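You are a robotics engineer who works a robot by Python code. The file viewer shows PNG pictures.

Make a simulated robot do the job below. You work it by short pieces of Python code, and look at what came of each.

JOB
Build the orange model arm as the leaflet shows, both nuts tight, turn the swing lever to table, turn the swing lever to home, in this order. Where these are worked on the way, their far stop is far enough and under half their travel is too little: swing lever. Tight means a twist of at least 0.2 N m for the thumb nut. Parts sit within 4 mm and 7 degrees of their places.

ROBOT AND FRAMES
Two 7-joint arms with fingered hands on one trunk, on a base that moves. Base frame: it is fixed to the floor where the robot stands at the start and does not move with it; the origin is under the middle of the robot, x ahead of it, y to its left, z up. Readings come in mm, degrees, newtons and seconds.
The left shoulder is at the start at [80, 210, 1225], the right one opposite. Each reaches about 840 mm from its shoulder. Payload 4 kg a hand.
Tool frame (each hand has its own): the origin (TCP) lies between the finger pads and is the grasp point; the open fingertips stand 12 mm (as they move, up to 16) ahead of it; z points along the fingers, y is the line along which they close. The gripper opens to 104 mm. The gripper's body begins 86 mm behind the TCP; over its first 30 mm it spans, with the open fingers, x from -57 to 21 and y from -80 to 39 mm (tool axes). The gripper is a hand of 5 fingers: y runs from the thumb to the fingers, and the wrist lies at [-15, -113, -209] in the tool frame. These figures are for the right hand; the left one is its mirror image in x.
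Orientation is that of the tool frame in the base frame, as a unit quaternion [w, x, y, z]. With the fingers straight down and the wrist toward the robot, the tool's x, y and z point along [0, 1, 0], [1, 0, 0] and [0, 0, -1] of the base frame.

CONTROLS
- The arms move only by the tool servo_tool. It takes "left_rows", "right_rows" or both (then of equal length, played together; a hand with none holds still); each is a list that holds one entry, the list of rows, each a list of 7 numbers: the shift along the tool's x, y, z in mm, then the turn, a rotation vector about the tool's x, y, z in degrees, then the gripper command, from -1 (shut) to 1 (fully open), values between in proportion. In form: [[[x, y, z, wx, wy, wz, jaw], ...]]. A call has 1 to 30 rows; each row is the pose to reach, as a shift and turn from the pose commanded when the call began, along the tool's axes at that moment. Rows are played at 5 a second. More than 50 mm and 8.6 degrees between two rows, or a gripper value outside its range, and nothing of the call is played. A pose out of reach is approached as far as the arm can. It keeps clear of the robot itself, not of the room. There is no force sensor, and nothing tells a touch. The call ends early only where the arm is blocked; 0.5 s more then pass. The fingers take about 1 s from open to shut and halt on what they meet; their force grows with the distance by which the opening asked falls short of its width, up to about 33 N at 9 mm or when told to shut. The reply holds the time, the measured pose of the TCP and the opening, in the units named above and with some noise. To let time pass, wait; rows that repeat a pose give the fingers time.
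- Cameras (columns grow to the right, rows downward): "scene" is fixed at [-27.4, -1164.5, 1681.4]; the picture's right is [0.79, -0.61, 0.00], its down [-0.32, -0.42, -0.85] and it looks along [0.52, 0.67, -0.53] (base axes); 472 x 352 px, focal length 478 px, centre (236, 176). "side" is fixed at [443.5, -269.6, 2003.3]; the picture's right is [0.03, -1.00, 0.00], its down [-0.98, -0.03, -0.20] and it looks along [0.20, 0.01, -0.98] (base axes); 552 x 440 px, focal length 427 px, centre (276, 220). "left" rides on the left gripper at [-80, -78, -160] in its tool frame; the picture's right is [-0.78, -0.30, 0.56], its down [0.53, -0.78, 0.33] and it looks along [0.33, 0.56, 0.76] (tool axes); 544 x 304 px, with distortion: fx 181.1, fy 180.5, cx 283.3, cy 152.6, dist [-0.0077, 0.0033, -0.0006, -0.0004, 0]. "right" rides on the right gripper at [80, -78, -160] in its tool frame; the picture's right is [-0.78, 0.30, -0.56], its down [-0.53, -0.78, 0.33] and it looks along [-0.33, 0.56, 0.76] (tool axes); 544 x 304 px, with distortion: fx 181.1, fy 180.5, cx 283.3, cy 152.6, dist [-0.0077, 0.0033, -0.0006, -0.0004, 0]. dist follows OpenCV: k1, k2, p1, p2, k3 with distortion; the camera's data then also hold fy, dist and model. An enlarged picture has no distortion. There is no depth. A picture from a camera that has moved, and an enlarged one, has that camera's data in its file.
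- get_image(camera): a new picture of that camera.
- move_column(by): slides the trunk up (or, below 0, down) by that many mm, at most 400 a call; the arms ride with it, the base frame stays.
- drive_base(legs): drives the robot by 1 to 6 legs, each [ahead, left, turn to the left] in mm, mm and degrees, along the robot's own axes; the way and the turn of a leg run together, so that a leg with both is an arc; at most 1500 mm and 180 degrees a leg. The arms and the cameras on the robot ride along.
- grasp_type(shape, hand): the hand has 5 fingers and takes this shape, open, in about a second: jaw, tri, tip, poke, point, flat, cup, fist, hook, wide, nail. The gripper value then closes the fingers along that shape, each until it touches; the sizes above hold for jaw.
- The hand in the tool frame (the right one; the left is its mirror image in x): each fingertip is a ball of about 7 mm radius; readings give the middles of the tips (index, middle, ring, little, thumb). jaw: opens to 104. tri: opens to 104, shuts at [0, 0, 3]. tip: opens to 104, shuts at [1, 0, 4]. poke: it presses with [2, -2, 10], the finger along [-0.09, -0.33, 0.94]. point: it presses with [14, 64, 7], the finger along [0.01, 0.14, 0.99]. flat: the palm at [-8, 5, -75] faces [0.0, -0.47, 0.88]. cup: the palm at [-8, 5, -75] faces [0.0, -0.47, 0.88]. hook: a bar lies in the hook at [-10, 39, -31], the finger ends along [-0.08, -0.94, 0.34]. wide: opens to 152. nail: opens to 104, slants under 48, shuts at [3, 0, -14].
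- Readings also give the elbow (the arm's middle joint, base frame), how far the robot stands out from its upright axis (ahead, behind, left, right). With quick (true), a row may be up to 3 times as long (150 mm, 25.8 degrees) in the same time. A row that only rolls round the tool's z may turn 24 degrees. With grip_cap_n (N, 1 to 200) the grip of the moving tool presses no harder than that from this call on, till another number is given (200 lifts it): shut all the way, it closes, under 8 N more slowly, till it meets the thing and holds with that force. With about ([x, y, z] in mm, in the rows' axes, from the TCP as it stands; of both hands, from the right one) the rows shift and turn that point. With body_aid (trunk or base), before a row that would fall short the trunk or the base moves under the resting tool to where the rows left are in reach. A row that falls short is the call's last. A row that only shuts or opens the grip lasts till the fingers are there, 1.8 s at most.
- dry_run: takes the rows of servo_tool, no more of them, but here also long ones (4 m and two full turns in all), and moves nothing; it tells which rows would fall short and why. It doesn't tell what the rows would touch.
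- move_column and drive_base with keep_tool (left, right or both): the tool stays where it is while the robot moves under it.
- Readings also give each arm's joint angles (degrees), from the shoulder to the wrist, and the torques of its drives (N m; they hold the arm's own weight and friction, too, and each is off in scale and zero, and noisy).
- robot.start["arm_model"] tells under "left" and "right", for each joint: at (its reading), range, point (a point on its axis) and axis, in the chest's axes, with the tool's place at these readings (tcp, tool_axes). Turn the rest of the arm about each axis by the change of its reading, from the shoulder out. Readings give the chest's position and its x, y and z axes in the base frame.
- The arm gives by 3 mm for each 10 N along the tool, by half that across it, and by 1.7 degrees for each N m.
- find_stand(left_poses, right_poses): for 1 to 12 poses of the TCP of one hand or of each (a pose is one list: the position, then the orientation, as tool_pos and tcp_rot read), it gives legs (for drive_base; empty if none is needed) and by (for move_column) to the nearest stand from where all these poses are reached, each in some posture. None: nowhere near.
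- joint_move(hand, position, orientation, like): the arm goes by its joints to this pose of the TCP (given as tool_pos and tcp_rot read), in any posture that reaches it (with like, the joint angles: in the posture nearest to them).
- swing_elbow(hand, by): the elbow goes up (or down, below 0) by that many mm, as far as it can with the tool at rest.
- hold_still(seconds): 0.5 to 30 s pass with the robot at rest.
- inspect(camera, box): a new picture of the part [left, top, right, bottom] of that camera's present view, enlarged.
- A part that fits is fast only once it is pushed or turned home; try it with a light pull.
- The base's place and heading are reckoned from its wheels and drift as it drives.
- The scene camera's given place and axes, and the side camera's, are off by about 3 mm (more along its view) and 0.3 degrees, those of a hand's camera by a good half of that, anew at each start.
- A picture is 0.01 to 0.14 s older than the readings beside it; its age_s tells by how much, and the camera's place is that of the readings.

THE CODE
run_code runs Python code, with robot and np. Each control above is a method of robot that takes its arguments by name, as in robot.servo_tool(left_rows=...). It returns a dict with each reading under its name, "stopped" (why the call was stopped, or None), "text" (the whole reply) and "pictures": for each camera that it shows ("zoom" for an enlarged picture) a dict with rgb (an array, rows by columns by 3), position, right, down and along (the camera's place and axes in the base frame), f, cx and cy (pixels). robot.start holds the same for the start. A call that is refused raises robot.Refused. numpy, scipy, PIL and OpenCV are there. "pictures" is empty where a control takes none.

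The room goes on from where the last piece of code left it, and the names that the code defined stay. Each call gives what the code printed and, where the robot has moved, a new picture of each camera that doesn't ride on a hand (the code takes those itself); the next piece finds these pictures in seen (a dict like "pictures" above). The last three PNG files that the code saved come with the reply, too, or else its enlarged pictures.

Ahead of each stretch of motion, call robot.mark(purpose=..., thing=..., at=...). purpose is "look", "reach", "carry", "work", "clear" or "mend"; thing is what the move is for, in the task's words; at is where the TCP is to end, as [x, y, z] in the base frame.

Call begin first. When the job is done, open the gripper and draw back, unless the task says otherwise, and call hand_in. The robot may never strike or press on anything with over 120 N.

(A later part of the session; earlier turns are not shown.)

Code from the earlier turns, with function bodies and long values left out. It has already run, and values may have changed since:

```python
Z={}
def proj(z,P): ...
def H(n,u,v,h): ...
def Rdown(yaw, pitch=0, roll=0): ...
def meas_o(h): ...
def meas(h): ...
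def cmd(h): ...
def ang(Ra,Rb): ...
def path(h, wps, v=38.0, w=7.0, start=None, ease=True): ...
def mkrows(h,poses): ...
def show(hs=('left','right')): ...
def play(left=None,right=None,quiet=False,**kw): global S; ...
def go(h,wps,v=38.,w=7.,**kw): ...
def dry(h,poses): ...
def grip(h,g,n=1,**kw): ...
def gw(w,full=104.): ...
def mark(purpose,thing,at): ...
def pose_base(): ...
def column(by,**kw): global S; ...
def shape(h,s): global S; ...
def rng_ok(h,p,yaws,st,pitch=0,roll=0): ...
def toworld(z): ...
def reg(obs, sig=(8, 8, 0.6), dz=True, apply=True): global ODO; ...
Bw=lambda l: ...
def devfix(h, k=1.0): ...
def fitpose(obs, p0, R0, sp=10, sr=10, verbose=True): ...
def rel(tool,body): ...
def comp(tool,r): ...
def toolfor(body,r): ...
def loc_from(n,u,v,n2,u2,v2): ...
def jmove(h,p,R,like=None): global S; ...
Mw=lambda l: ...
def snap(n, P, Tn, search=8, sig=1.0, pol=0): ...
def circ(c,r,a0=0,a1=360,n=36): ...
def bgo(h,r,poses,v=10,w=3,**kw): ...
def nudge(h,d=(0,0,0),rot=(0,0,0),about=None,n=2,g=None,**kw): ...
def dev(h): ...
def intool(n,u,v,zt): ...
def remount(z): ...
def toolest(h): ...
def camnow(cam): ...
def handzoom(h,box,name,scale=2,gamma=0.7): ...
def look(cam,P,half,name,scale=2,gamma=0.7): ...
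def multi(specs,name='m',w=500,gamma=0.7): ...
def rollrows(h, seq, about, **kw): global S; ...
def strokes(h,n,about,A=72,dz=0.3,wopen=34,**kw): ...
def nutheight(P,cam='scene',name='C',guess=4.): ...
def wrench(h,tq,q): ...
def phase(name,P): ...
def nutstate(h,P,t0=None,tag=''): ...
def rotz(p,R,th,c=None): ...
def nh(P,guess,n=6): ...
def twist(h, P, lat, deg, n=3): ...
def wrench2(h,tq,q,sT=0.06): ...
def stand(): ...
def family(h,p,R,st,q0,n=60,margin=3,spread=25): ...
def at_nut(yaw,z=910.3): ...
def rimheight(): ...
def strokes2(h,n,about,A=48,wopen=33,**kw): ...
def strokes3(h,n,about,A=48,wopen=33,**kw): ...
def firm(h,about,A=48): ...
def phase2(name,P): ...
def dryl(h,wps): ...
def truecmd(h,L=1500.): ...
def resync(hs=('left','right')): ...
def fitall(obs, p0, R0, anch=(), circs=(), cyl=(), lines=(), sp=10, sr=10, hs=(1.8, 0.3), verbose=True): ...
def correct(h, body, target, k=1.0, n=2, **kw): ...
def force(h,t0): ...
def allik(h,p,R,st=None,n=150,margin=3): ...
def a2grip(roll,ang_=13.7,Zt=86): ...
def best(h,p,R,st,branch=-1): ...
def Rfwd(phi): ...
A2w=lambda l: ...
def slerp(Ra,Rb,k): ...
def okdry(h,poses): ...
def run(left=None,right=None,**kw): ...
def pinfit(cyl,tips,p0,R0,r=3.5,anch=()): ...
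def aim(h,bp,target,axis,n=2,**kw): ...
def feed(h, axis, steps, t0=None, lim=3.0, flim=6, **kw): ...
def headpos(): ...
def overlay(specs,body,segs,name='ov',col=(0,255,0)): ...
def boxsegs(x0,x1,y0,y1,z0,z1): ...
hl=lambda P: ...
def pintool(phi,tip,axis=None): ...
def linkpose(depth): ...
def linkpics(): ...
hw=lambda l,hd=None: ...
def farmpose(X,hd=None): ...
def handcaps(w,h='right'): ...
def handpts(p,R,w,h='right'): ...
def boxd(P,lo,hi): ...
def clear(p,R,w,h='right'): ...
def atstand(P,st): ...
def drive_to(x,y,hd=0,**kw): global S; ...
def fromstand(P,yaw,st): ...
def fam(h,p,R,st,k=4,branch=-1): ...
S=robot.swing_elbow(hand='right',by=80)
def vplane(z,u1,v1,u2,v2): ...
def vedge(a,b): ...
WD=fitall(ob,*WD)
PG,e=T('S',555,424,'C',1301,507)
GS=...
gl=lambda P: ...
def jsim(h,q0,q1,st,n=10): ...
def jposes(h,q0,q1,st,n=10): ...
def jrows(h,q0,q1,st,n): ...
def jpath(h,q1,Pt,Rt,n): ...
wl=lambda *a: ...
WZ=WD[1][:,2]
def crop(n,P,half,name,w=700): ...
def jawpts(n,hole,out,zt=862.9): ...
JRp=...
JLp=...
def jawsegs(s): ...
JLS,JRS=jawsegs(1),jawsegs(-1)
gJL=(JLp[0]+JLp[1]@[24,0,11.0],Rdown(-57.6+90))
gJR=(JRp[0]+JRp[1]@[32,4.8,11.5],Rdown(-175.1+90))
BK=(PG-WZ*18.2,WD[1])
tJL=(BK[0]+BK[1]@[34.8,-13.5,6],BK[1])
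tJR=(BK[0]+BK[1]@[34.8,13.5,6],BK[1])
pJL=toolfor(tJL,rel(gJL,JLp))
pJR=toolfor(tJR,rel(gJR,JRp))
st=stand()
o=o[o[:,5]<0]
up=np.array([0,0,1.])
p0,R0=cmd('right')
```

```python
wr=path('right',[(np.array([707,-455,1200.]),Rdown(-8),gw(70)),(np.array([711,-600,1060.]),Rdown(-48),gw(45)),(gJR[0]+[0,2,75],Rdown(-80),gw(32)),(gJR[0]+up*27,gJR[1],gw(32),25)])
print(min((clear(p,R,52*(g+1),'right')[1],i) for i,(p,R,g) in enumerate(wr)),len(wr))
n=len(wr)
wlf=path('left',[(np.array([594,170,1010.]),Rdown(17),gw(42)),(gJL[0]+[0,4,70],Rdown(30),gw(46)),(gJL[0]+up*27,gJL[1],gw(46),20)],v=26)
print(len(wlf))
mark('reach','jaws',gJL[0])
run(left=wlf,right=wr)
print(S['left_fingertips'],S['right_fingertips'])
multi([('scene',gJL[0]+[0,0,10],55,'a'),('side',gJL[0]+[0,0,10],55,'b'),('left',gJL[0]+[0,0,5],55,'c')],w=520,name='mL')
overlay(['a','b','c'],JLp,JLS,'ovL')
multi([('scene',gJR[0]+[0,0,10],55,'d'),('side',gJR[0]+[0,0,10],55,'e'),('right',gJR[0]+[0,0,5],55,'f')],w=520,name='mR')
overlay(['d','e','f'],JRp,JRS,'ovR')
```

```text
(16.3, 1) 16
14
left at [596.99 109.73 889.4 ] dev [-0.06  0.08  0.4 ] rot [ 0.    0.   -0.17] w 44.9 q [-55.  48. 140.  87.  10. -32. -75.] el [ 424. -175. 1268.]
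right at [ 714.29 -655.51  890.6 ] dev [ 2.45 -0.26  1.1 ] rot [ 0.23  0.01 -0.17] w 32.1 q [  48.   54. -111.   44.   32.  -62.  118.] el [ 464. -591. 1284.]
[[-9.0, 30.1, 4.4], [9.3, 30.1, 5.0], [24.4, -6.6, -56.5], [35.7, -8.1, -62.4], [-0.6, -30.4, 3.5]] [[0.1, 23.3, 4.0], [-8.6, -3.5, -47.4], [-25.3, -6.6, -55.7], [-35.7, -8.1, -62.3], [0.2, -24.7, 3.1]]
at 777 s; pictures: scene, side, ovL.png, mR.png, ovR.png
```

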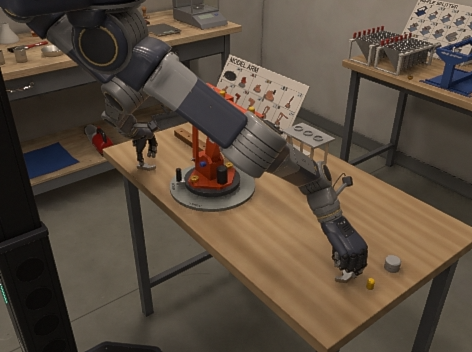

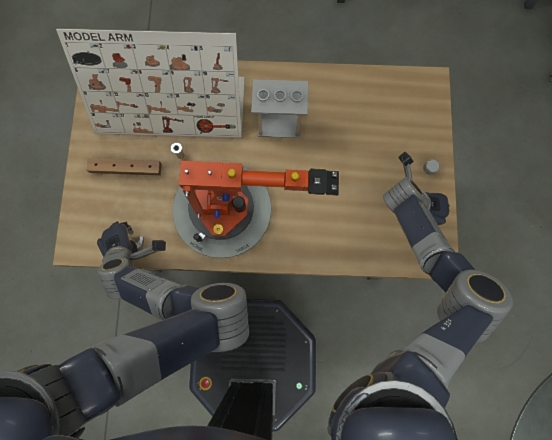

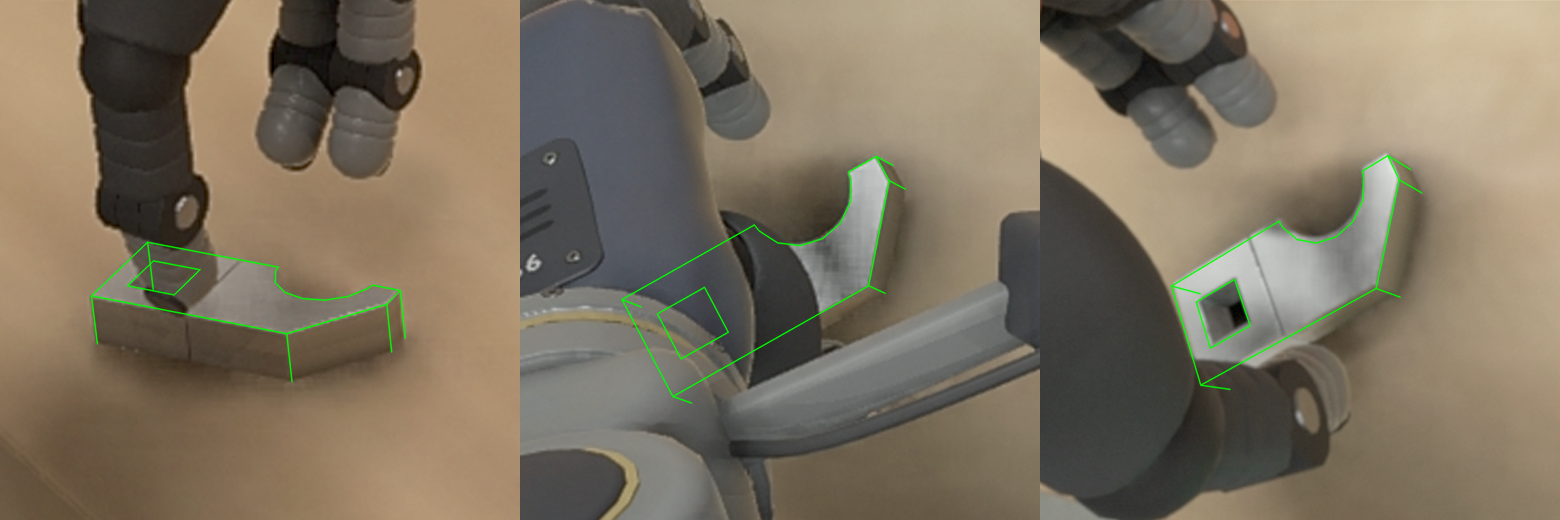

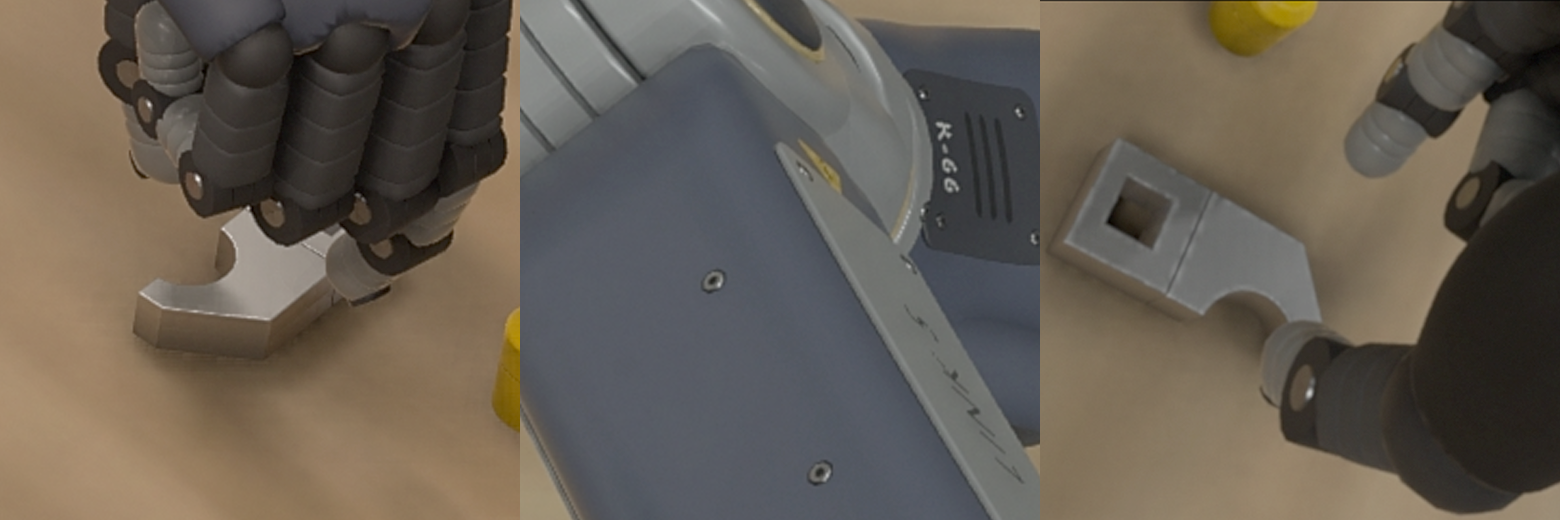

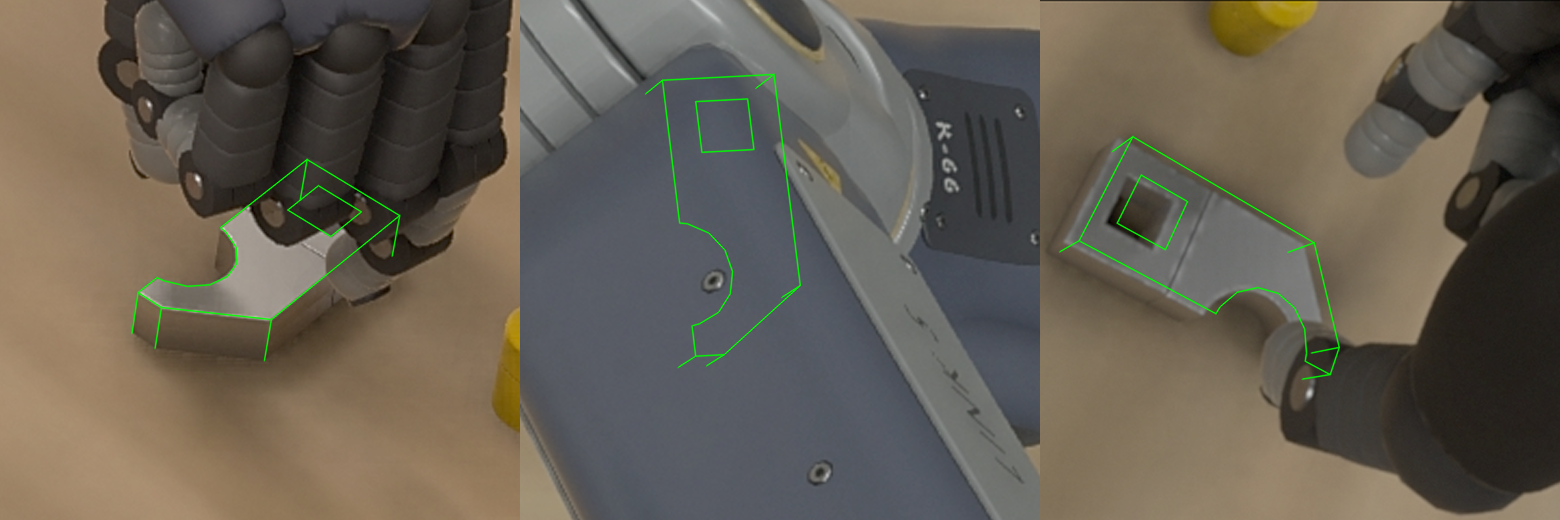

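```python
p,R=meas('right')
for i in (0,4): print(proj(Z['d'],p+R@np.array(S['right_fingertips'][i])))
p,R=meas('left')
for i in (0,1,4): print(proj(Z['a'],p+R@np.array(S['left_fingertips'][i])),proj(Z['b'],p+R@np.array(S['left_fingertips'][i])))
multi([('side',PG+[0,-15,-8],45,'bk_t')],w=800,name='bk')
overlay(['bk_t'],BK,GS)
```

```text
[369.71 263.14]
[182.48 142.93]
[359.66 147.73] [733.54 107.55]
[283.65 135.91] [656.33 151.54]
[184.6  271.94] [826.46 374.07]
at 777 s; pictures: bk.png, ov.png
```

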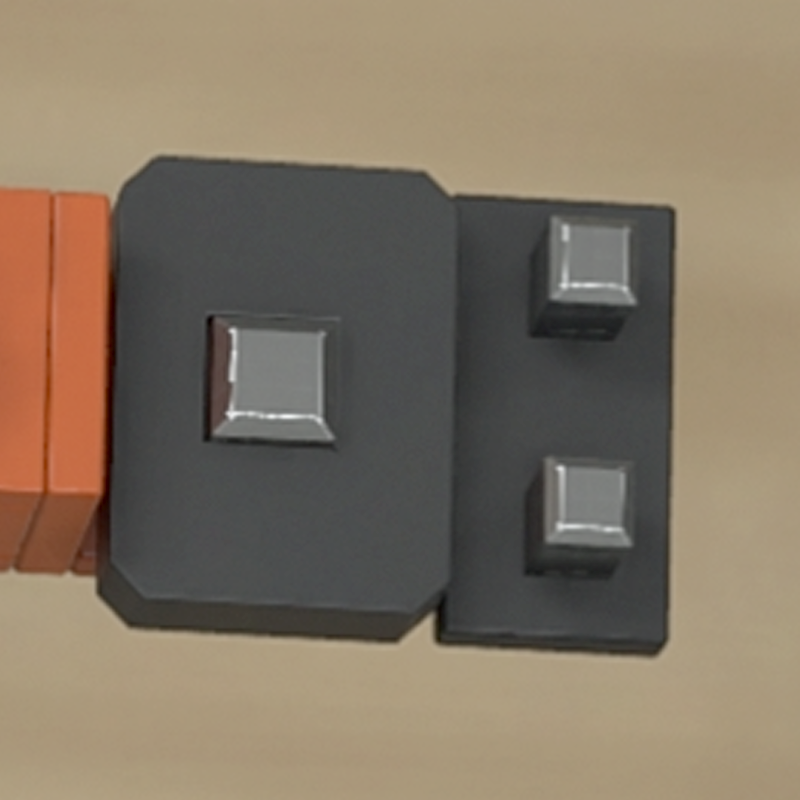

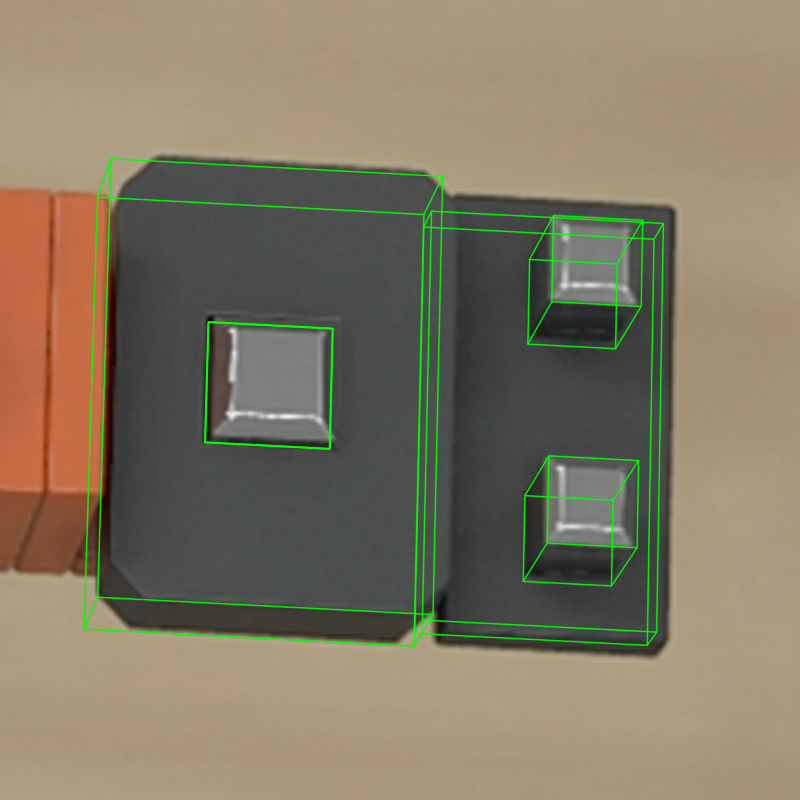

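```python
PN=H('bk_t',591,498,1165.0); PF=H('bk_t',596,256,1165.2); print(PN,PF,np.linalg.norm(PN-PF))
run(left=path('left',[(gJL[0]+[0,0,0.2],gJL[1],gw(42),10)]),right=path('right',[(gJR[0]+[0.5,0,0.6],gJR[1],gw(30),10)]))
pl,Rl=cmd('left'); pr_,Rr=cmd('right')
play(left=[(pl,Rl,-1)],right=[(pr_,Rr,-1)],grip_cap_n=20)
print(S['left_fingertips'],S['right_fingertips'])
multi([('scene',gJL[0]+[0,0,0],45,'a'),('side',gJL[0]+[0,0,0],45,'b'),('left',gJL[0]+[0,0,0],45,'c')],w=520,name='mL')
overlay(['a','b','c'],JLp,JLS,'ovL')
multi([('scene',gJR[0]+[8,0,0],45,'d'),('right',gJR[0]+[8,0,0],45,'f')],w=620,name='mR')
overlay(['d','f'],JRp,JRS,'ovR')
```

```text
[ 687.37 -384.74 1165.  ] [ 715.3  -385.17 1165.2 ] 27.935392422762632
left at [597.54 107.82 862.6 ] dev [ 0.5  -1.84  0.4 ] rot [ 0.04 -0.16 -0.17] w 42.7 q [-56.  44. 139.  81.  14. -28. -76.] el [ 412. -165. 1247.]
right at [ 711.62 -654.54  863.3 ] dev [-0.72  0.7   0.2 ] rot [ 0.23  0.01 -0.17] w 30.9 q [  44.   51. -110.   36.   32.  -58.  118.] el [ 471. -575. 1271.]
left at [596.28 109.15 862.4 ] dev [-0.77 -0.5   0.2 ] rot [ 0.    0.   -0.17] w 12.3 q [-56.  43. 139.  81.  14. -28. -76.] el [ 411. -163. 1246.]
right at [ 711.52 -654.64  863.2 ] dev [-0.82  0.61  0.1 ] rot [ 0.23  0.01 -0.17] w 8.7 q [  44.   51. -110.   36.   32.  -58.  118.] el [ 471. -575. 1271.]
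[[-6.8, 6.0, 4.7], [10.1, 14.2, 4.0], [24.8, -6.8, -63.4], [36.2, -7.4, -69.3], [-0.2, -18.5, 2.0]] [[0.8, 11.9, 4.4], [-9.4, -3.3, -57.4], [-25.0, -4.7, -65.2], [-36.9, -6.3, -70.4], [-0.2, -12.1, 2.7]]
at 781 s; pictures: scene, side, ovL.png, mR.png, ovR.png
```

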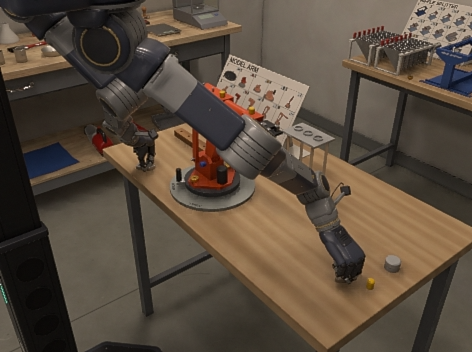

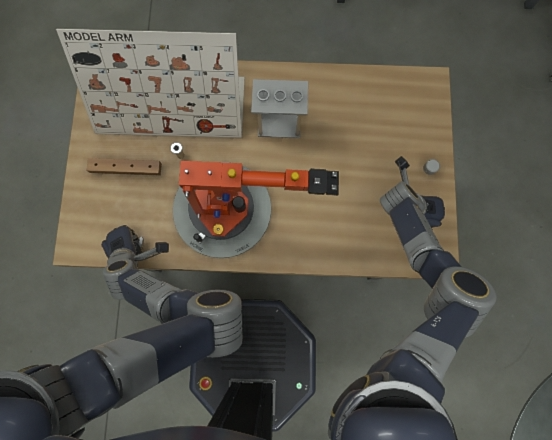

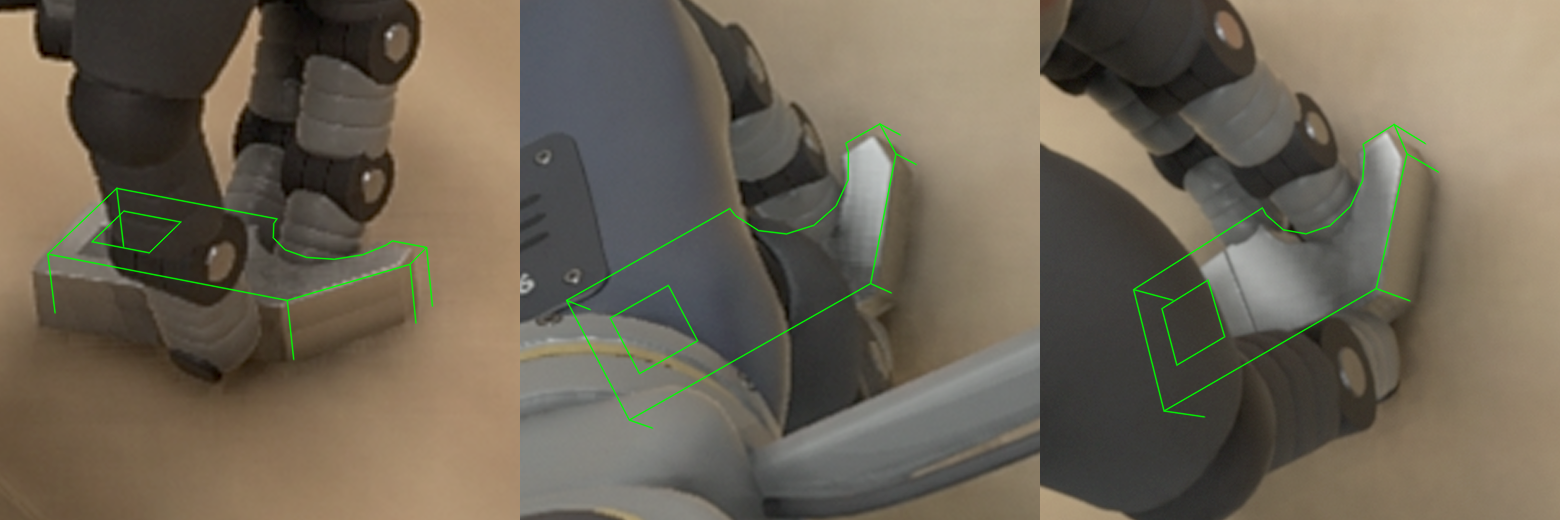

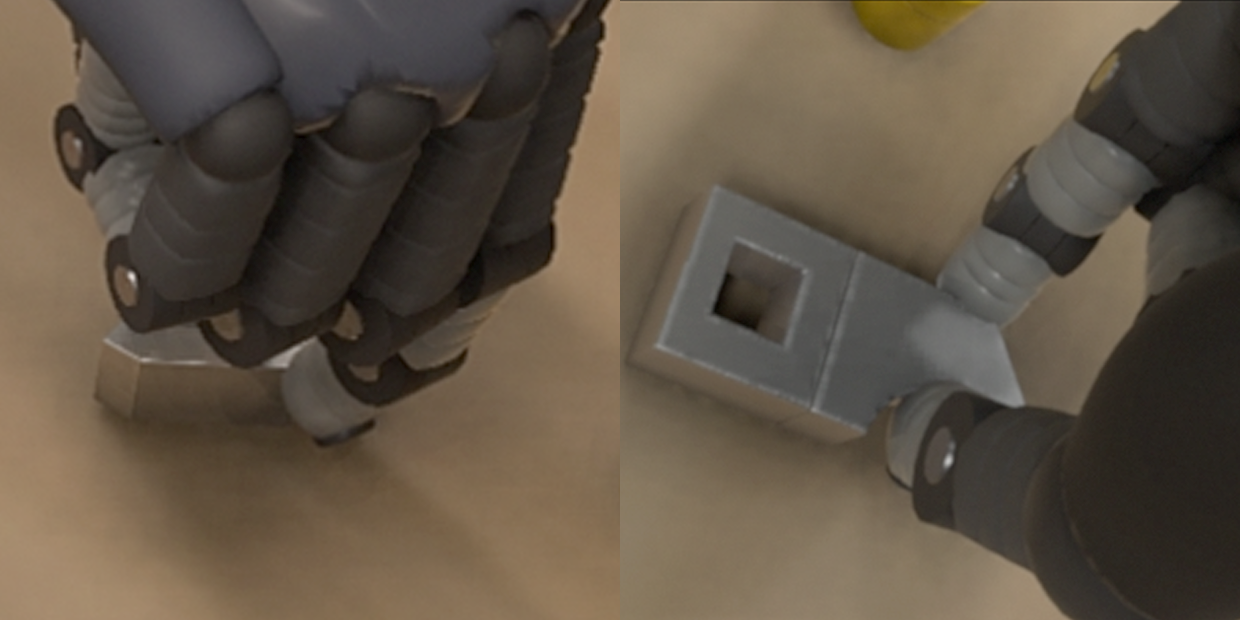

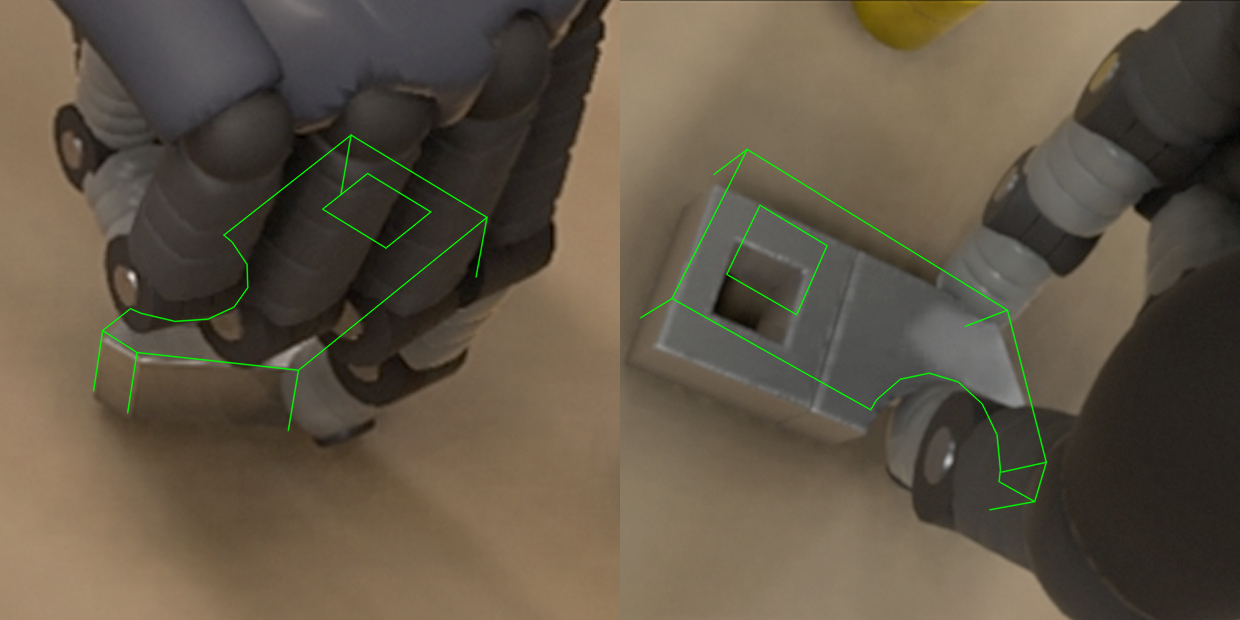

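```python
obL=[('a',(-10.7,-11.9,11.9),34,270),('a',(-10.7,-11.9,0),38,326),('a',(35.8,-11.9,11.9),287,303),('a',(35.8,-11.9,0),290,362),('a',(49.9,6.1,11.9),405,265),('a',(49.9,12.2,11.9),418,249),
('b',(49.9,12.2,11.9),875,135),('b',(49.9,6.1,11.9),890,163),('b',(35.8,-11.9,11.9),873,288),('b',(43.3,12.2,11.9),842,153),
('c',(49.9,12.2,11.9),1388,131),('c',(49.9,6.1,11.9),1403,159),('c',(35.8,-11.9,11.9),1378,292),('c',(43.3,12.2,11.9),1360,149),('c',(11.7,12.2,11.9),1226,249)]
JLf=fitall(obL,*JLp,hs=(0.7,0.15)); relL=rel(meas('left'),JLf); print(relL)
obR=[('f',(-10.7,11.9,11.9),716,185),('f',(-10.7,-12.2,11.9),656,346),('f',(-5.6,5.6,11.9),735,239),('f',(5.6,5.6,11.9),808,271),('f',(5.6,-5.6,11.9),788,346),('f',(-5.6,-5.6,11.9),710,313),
('f',(11.7,11.9,11.9),861,253),('f',(11.7,-12.2,11.9),814,409),('f',(20.8,-12.2,11.9),866,429),('f',(35.8,11.9,11.9),999,328),('f',(-10.7,-12.2,0),626,358),
('d',(49.9,-12.2,11.9),104,339),('d',(49.9,-6.1,11.9),139,360),('d',(49.9,-12.2,0),95,399),('d',(49.9,-6.1,0),131,420)]
JRf=fitall(obR,*JRp); relR=rel(meas('right'),JRf); print(relR)
BK=(BK[0]+(PN+PF)/2-(BK[0]+BK[1]@[34.8,0,22.5]),BK[1]); BZ=BK[1][:,2]
hL=toolfor((PN+BZ*14,BK[1]),relL); print(hL[0])
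wlf=path('left',[(cmd('left')[0]+[0,0,30],None,None,15),(np.array([590,30,1060.]),Rdown(22)),(np.array([595,-170,1205.]),Rdown(10)),(np.array([640,-370,1222.]),hL[1]),(hL[0],hL[1],None,20)])
wr=path('right',[(cmd('right')[0]+[0,0,30],None,None,15),(np.array([725,-640,1050.]),Rdown(-62)),(np.array([745,-590,1205.]),Rdown(-15))],v=30,w=5)
print(len(wlf),len(wr),min((clear(p,R,12,'right')[1],i) for i,(p,R,g) in enumerate(wr)),min((clear(p,R,20,'left')[1],i) for i,(p,R,g) in enumerate(wlf[:-4])))
n=max(len(wlf),len(wr))
r=robot.dry_run(left_rows=[mkrows('left',wlf+[wlf[-1]]*(n-len(wlf)))],right_rows=[mkrows('right',wr+[wr[-1]]*(n-len(wr)))]); print(r['text'][:600])
```

```text
fit shift [-4.15 -2.08 -0.3 ] rot [-1.97  2.03  4.1 ] sd [0.53 0.5  0.52 0.97 1.03 0.69] 
 cams ['left'] [-0.01  0.29 -0.16 -0.05 -0.01 -0.01] 
 res [ 0.2 -0.6  0.6  0.3 -0.6 -0.2 -0.1  0.2 -0.4  0.1 -0.2  0.1 -0.2 -0.6  0.3 -0.5  0.2  0.3 -0.1  0.   0.2 -0.2  0.  -0.3  0.1  0.1 -0.1  0.4 -0.1  0.2]
(array([24.47, -3.77, 11.7 ]), array([[-1.  ,  0.07,  0.01],
       [ 0.07,  1.  ,  0.05],
       [-0.01,  0.05, -1.  ]]))
fit shift [-0.45  3.33 -1.87] rot [-0.1   1.54  4.82] sd [1.34 1.18 1.66 1.44 1.41 0.86] 
 cams ['right'] [-0.01 -0.75  1.    0.11 -0.02  0.03] 
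 res [ 0.6 -0.2  0.1 -0.3  0.4 -0.   0.2  0.2 -0.5  0.  -0.   0.  -0.2 -0.3 -0.7  0.   0.1  0.7 -0.3 -1.5  0.1  0.6  0.  -0.1  0.2 -0.2 -0.2  0.2 -0.1  0.1]
(array([32.09, -7.56, 14.11]), array([[-1.  ,  0.09,  0.03],
       [ 0.09,  1.  , -0.  ],
       [-0.03, -0.  , -1.  ]]))
[ 688.25 -410.34 1189.77]
24 18 (73.6, 3) (24.7, 19)
every row is in reach
left fingertips at the last pose, as now bent (base frame): [[698.0, -407.0, 1186.0], [707.0, -391.0, 1187.0], [684.0, -377.0, 1253.0], [684.0, -366.0, 1260.0], [674.0, -399.0, 1186.0]]
right fingertips at the last pose, as now bent (base frame): [[766.0, -579.0, 1201.0], [749.0, -586.0, 1263.0], [743.0, -601.0, 1270.0], [740.0, -612.0, 1275.0], [742.0, -575.0, 1202.0]]
at 781 s; pictures: scene, side
```

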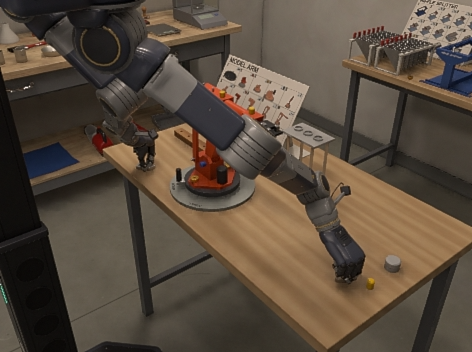

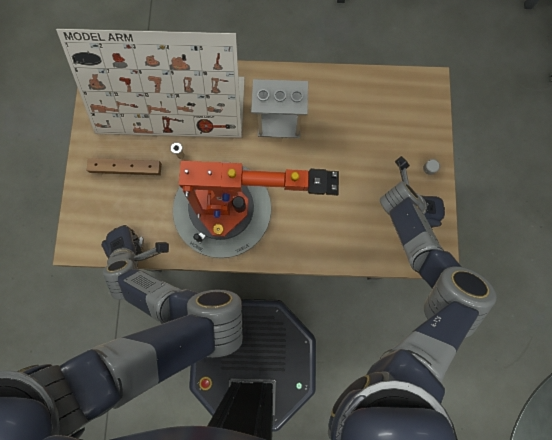

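```python
mark('carry','jaw',hL[0]-BZ*28)
play(left=wlf,right=wr)
print(S['left_fingertips'],S['right_fingertips'])
Jp=comp(meas('left'),relL)
multi([('scene',PN+[0,-15,8],48,'a'),('side',PN+[0,-15,8],48,'b'),('left',PN+[0,-15,8],48,'c')],w=520)
overlay(['a','b','c'],Jp,JLS)
```

```text
STOPPED None ['left', 'right'] t: 785.2
left_tool_pos: [590.2, -124.0, 1190.1]
left_tcp_rot: [0.001, 0.619, 0.785, 0.001]
left_gripper_width: 11.7
left_shape: tri
left_fingertips: [[-8.7, 6.2, 4.0], [10.4, 14.8, 4.4], [24.9, -3.3, -64.7], [36.8, -5.5, -69.7], [0.1, -19.0, 2.4]]
left_joint angles: [-103.6, 89.8, 105.0, 124.7, -71.4, -41.6, -15.6]
left_joint torques: [-0.61, 8.0, -6.07, 1.55, 0.38, 0.63, -0.02]
left_elbow: [214.1, -271.7, 1461.7]
left hand out of reach, approached as far as the arm can: row 14 (row 14: the arm 
left at [ 592.91 -132.54 1190.1 ] dev [-95.35 277.8    0.33] rot [-2.75  2.65 17.07] w 11.7 q [-104.   90.  105.  125.  -71.  -42.  -16.] el [ 214. -272. 1462.]
right at [ 737.49 -612.99 1163.8 ] dev [ -7.51 -22.99 -41.2 ] rot [  0.16  -0.02 -17.29] w 8.4 q [  73.   90. -108.   96.   52.  -56.   72.] el [ 386. -691. 1463.]
Traceback (most recent call last):
  File "code251", line 2, in <module>
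    play(left=wlf,right=wr)
    ~~~~^^^^^^^^^^^^^^^^^^^
  File "code19", line 62, in play
    print('STOPPED',S['stopped'],bad,S['text'][:500]); show(d); resync(list(d)); raise RuntimeError('stopped')
                                                                                 ^^^^^^^^^^^^^^^^^^^^^^^^^^^^^
RuntimeError: stopped
at 785 s; pictures: scene, side
```

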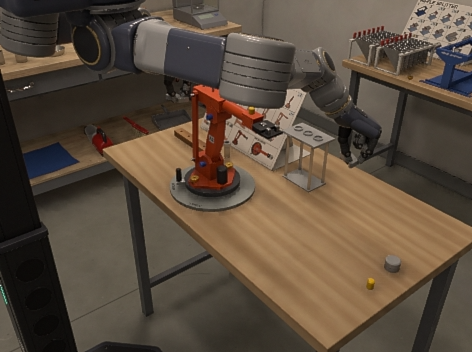

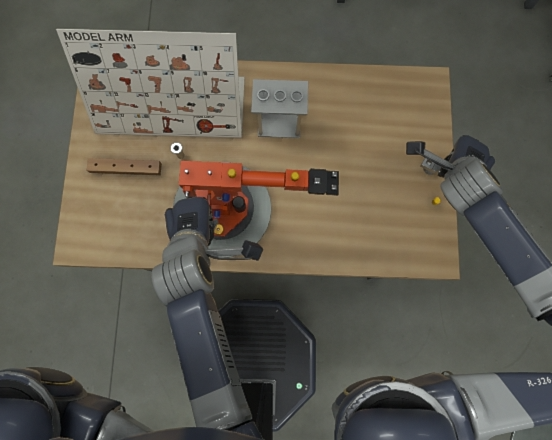

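```python
print(S['text'].split('\n')[8][:400]); st=stand(); print(np.round(st,1))
q0=np.array(S['left_joint angles'])
o=allik('left',*cmd('left'),st,n=300); o=o[o[:,5]<0]; print(np.round(o[::max(1,len(o)//14)]))
Pm=np.array([655,-390,1225.])
o=allik('left',Pm,hL[1],st,n=300); o=o[o[:,5]<0]; print(np.round(o[::max(1,len(o)//14)]))
q1=o[np.abs(o[:,2]+55).argmin(),:7]; jsim('left',q0,q1,st)
```

```text
left_elbow: [214.1, -271.7, 1461.7]
[ 219.3 -191.5    0.7 1456.1]
[[   6.  117. -124.  124.   64.  -71.  135.  554.   69. 1604.]
 [  21.   83. -101.  124.   44. -101.  114.  567.  147. 1421.]
 [  22.   69.  -94.  124.   34. -110.  102.  546.  148. 1348.]
 [ -40.   15.   -2.  124.  -31. -112.   35.  344.  -17. 1161.]
 [ -40.   15.   -2.  124.  -31. -112.   35.  344.  -17. 1161.]
 [ -40.   15.   -2.  124.  -31. -112.   35.  344.  -17. 1161.]
 [ -49.   15.    8.  124.  -33. -111.   33.  335.  -27. 1162.]
 [ -72.   18.   33.  124.  -38. -107.   27.  312.  -55. 1165.]
 [ -77.   19.   40.  124.  -40. -105.   25.  304.  -64. 1167.]
 [ -87.   22.   51.  124.  -43. -102.   22.  289.  -83. 1174.]
 [ -95.   28.   62.  124.  -48.  -98.   17.  270. -110. 1186.]
 [-102.   36.   72.  124.  -53.  -91.   12.  246. -144. 1209.]
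 [-103.   93.  106.  124.  -73.  -39.  -16.  217. -269. 1477.]
 [ -92.  115.  122.  124.  -72.  -15.  -32.  274. -246. 1595.]
 [ -88.  121.  128.  124.  -63.   -9.  -45.  295. -231. 1622.]]
[[ -39.  117. -144.   73.   93.  -58.  102.  507. -133. 1608.]
 [ -39.  117. -144.   73.   93.  -58.  102.  507. -133. 1607.]
 [ -28.  105. -118.   73.   72.  -74.  100.  560.  -97. 1543.]
 [ -23.   88.  -93.   73.   49.  -90.   91.  581.  -77. 1448.]
 [ -24.   78.  -80.   73.   35.  -96.   84.  574.  -78. 1391.]
 [ -28.   66.  -62.   73.   17. -102.   73.  546.  -90. 1329.]
 [ -36.   58.  -43.   73.   -0. -103.   62.  506. -111. 1285.]
 [ -51.   51.  -15.   73.  -23. -100.   47.  442. -147. 1252.]
 [ -70.   51.   17.   73.  -44.  -92.   35.  372. -189. 1253.]
 [ -79.   54.   33.   73.  -54.  -87.   30.  336. -211. 1268.]
 [ -84.   58.   44.   73.  -62.  -81.   27.  310. -228. 1286.]
 [ -93.   69.   67.   73.  -80.  -68.   22.  268. -257. 1343.]
 [ -95.   95.  103.   73. -119.  -43.   27.  253. -276. 1487.]
 [ -94.   99.  109.   73. -127.  -39.   31.  260. -274. 1510.]
 [ -87.  111.  129.   73. -161.  -31.   50.  297. -256. 1576.]]
[ 590. -128. 1192.] z [ 0.01 -0.   -1.  ] y [0.98 0.21 0.  ] el [ 211. -268. 1460.]
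[ 678. -166. 1284.] z [ 0.27 -0.27 -0.93] y [0.92 0.35 0.16] el [ 248. -276. 1441.]
[ 735. -196. 1397.] z [ 0.47 -0.45 -0.76] y [0.86 0.42 0.29] el [ 287. -279. 1422.]
[ 754. -231. 1506.] z [ 0.57 -0.59 -0.57] y [0.82 0.41 0.4 ] el [ 327. -275. 1403.]
[ 739. -279. 1590.] z [ 0.57 -0.69 -0.44] y [0.8  0.34 0.5 ] el [ 367. -264. 1385.]
[ 707. -338. 1630.] z [ 0.51 -0.75 -0.43] y [0.79 0.21 0.58] el [ 405. -247. 1369.]
[ 674. -401. 1617.] z [ 0.42 -0.75 -0.52] y [0.8  0.04 0.6 ] el [ 440. -224. 1354.]
[ 651. -450. 1555.] z [ 0.33 -0.66 -0.67] y [ 0.84 -0.12  0.54] el [ 471. -197. 1341.]
[ 644. -470. 1456.] z [ 0.25 -0.49 -0.84] y [ 0.89 -0.22  0.4 ] el [ 497. -165. 1329.]
[ 648. -451. 1340.] z [ 0.16 -0.24 -0.96] y [ 0.95 -0.22  0.22] el [ 518. -132. 1319.]
[ 655. -390. 1225.] z [ 0.06  0.04 -1.  ] y [ 0.99 -0.09  0.05] el [ 533.  -97. 1311.]
at 785 s; pictures: none, as the robot has not moved
```

```python
def bulge(h,q0,q1):
    ps=jposes(h,q0,q1,stand(),20); P=np.array([p for p,R in ps]); L=np.linspace(P[0],P[-1],21)
    return np.linalg.norm(P-L,axis=1).max().round(), P[:,2].min().round(), min(clear(p,R,20,h)[1] for p,R in ps), P[10].round()
for j3 in (50,33,17,0,-15):
    q1=o[np.abs(o[:,2]-j3).argmin(),:7]; print(q1.round(),bulge('left',q0,q1))
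p0,R0=cmd('left')
print(dryl('left',[(np.array([630,-160,1228.]),R0),(np.array([680,-300,1232.]),hL[1]),(hL[0]+[0,0,20],hL[1]),hL,(hL[0]-[0,0,30],hL[1])]))
print(dryl('left',[(np.array([640,-370,1222.]),hL[1]),hL,(hL[0]-[0,0,30],hL[1])]))
```

```text
[-87.  60.  49.  73. -66. -79.  26.] (np.float64(91.0), np.float64(1192.0), 20.8, array([ 685., -288., 1268.]))
[-79.  54.  33.  73. -54. -87.  30.] (np.float64(133.0), np.float64(1192.0), 20.8, array([ 704., -294., 1307.]))
[-70.  51.  17.  73. -44. -92.  35.] (np.float64(177.0), np.float64(1192.0), 20.8, array([ 721., -298., 1350.]))
[-56.  50.  -7.  73. -28. -99.  44.] (np.float64(249.0), np.float64(1192.0), 20.8, array([ 738., -306., 1424.]))
[ -51.   51.  -15.   73.  -23. -100.   47.] (np.float64(276.0), np.float64(1192.0), 20.8, array([ 740., -310., 1452.]))
every row is in reach
left hand would fall short: row 1, 2, 3 (row 1: the arm would meet the robot's body; short by 243.0 mm and 17.0 degrees; another posture of the arm reaches the last pose; with body_aid the robot looks for a place from which the rows are in reach)
at 785 s; pictures: scene, side
```

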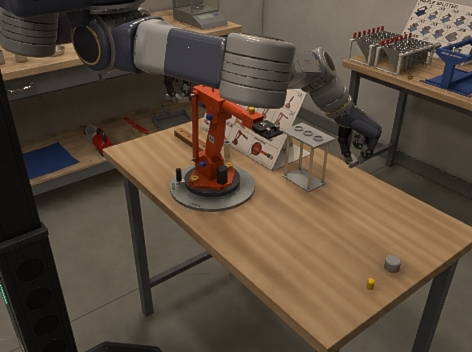

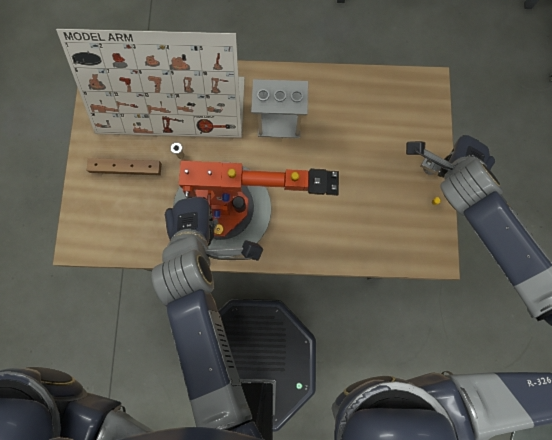

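```python
mark('carry','jaw',hL[0]-BZ*28)
Pm=hL[0]+[-8,2,30]
o=allik('left',Pm,hL[1],st,n=400); o=o[o[:,5]<0]; q1=o[np.abs(o[:,2]-25).argmin(),:7]; print(q1.round(),bulge('left',q0,q1))
jmove('left',Pm,hL[1],like=q1)
run(left=path('left',[(hL[0],hL[1],None,14)]),right=path('right',[(np.array([745,-590,1205.]),Rdown(-15))]))
print(S['left_fingertips'],S['right_fingertips'])
Jp=comp(meas('left'),relL)
multi([('scene',PN+[0,-15,8],48,'a'),('side',PN+[0,-15,8],48,'b'),('left',PN+[0,-15,8],48,'c')],w=520)
overlay(['a','b','c'],Jp,JLS)
```

```text
[-71.  56.  25.  64. -49. -85.  35.] (np.float64(164.0), np.float64(1192.0), 14.3, array([ 725., -317., 1334.]))
None
left at [ 680.92 -407.28 1219.2 ] dev [ 0.67  1.07 -0.57] rot [-0.13 -0.27 -0.06] w 11.7 q [-71.  55.  24.  67. -49. -86.  34.] el [ 369. -205. 1270.]
right at [ 737.39 -613.09 1163.8 ] dev [-0.7  -1.31 -1.07] rot [ 0.14 -0.06 -0.12] w 8.7 q [  73.   90. -108.   96.   51.  -56.   73.] el [ 388. -688. 1462.]
left at [ 689.56 -409.9  1190.  ] dev [1.3  0.45 0.23] rot [-0.12 -0.11 -0.06] w 12.5 q [-70.  53.  24.  64. -48. -82.  37.] el [ 370. -198. 1261.]
right at [ 745.76 -590.49 1205.3 ] dev [ 0.76 -0.49  0.3 ] rot [ 0.23 -0.11 -0.43] w 8.7 q [  75.   96. -104.   97.   66.  -48.   50.] el [ 376. -691. 1494.]
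[[-8.9, 4.9, 4.1], [8.9, 14.0, 3.5], [24.9, -3.3, -64.7], [36.8, -5.5, -69.7], [0.8, -19.2, 3.1]] [[0.8, 11.9, 4.4], [-8.2, -1.7, -59.2], [-25.1, -3.9, -66.6], [-37.2, -4.9, -70.3], [0.6, -11.8, 3.0]]
at 790 s; pictures: scene, side, m.png, ov.png
```

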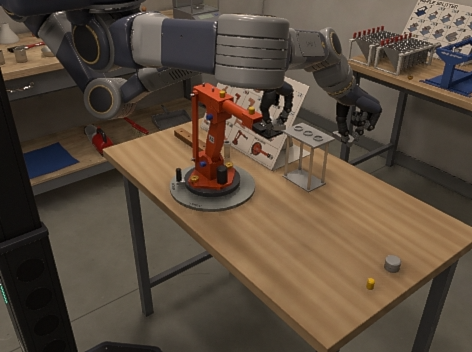

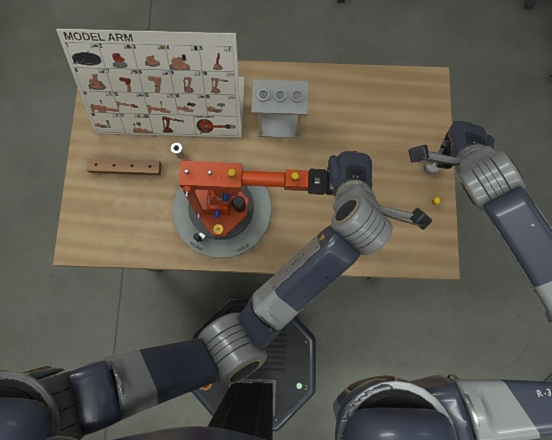

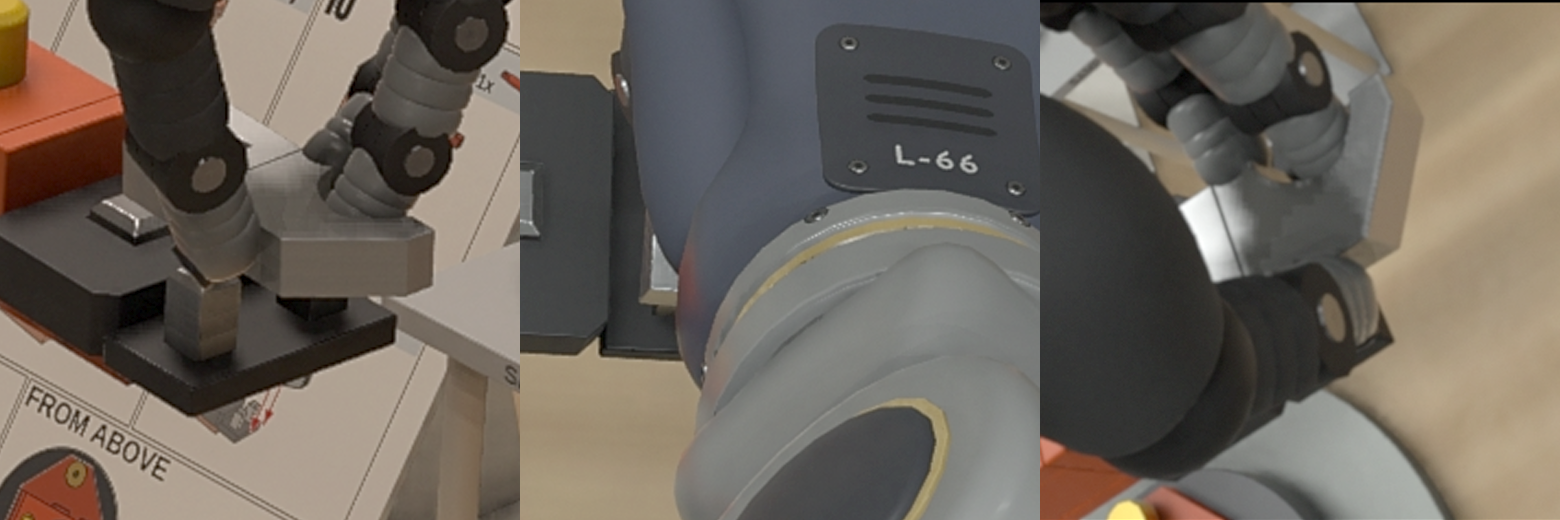

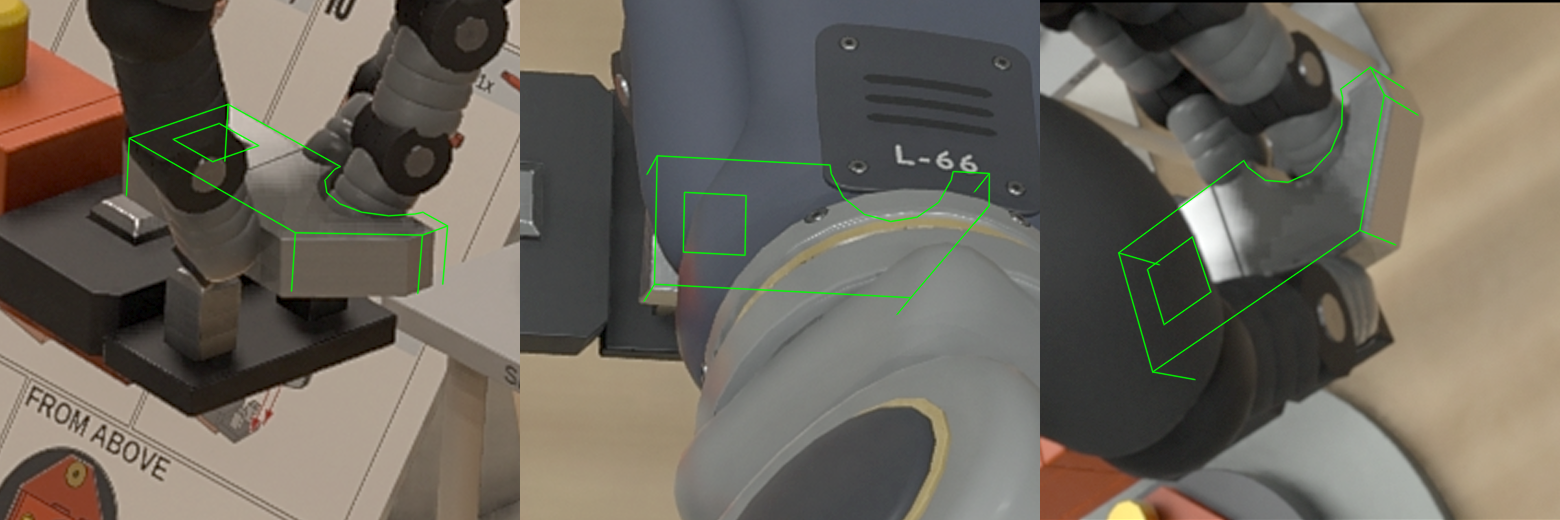

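```python
multi([('scene',PN+[0,-15,10],38,'a'),('side',PN+[0,0,10],32,'b')],w=760,name='m1',gamma=0.6)
multi([('left',PN+[0,-22,12],40,'c'),('right',PN+[0,-15,8],60,'d')],w=760,name='m2',gamma=0.6)
print(proj(Z['a'],PN),proj(Z['a'],PF))
```

```text
[276.8  417.93] [484.18 343.79]
at 790 s; pictures: m1.png, m2.png
```

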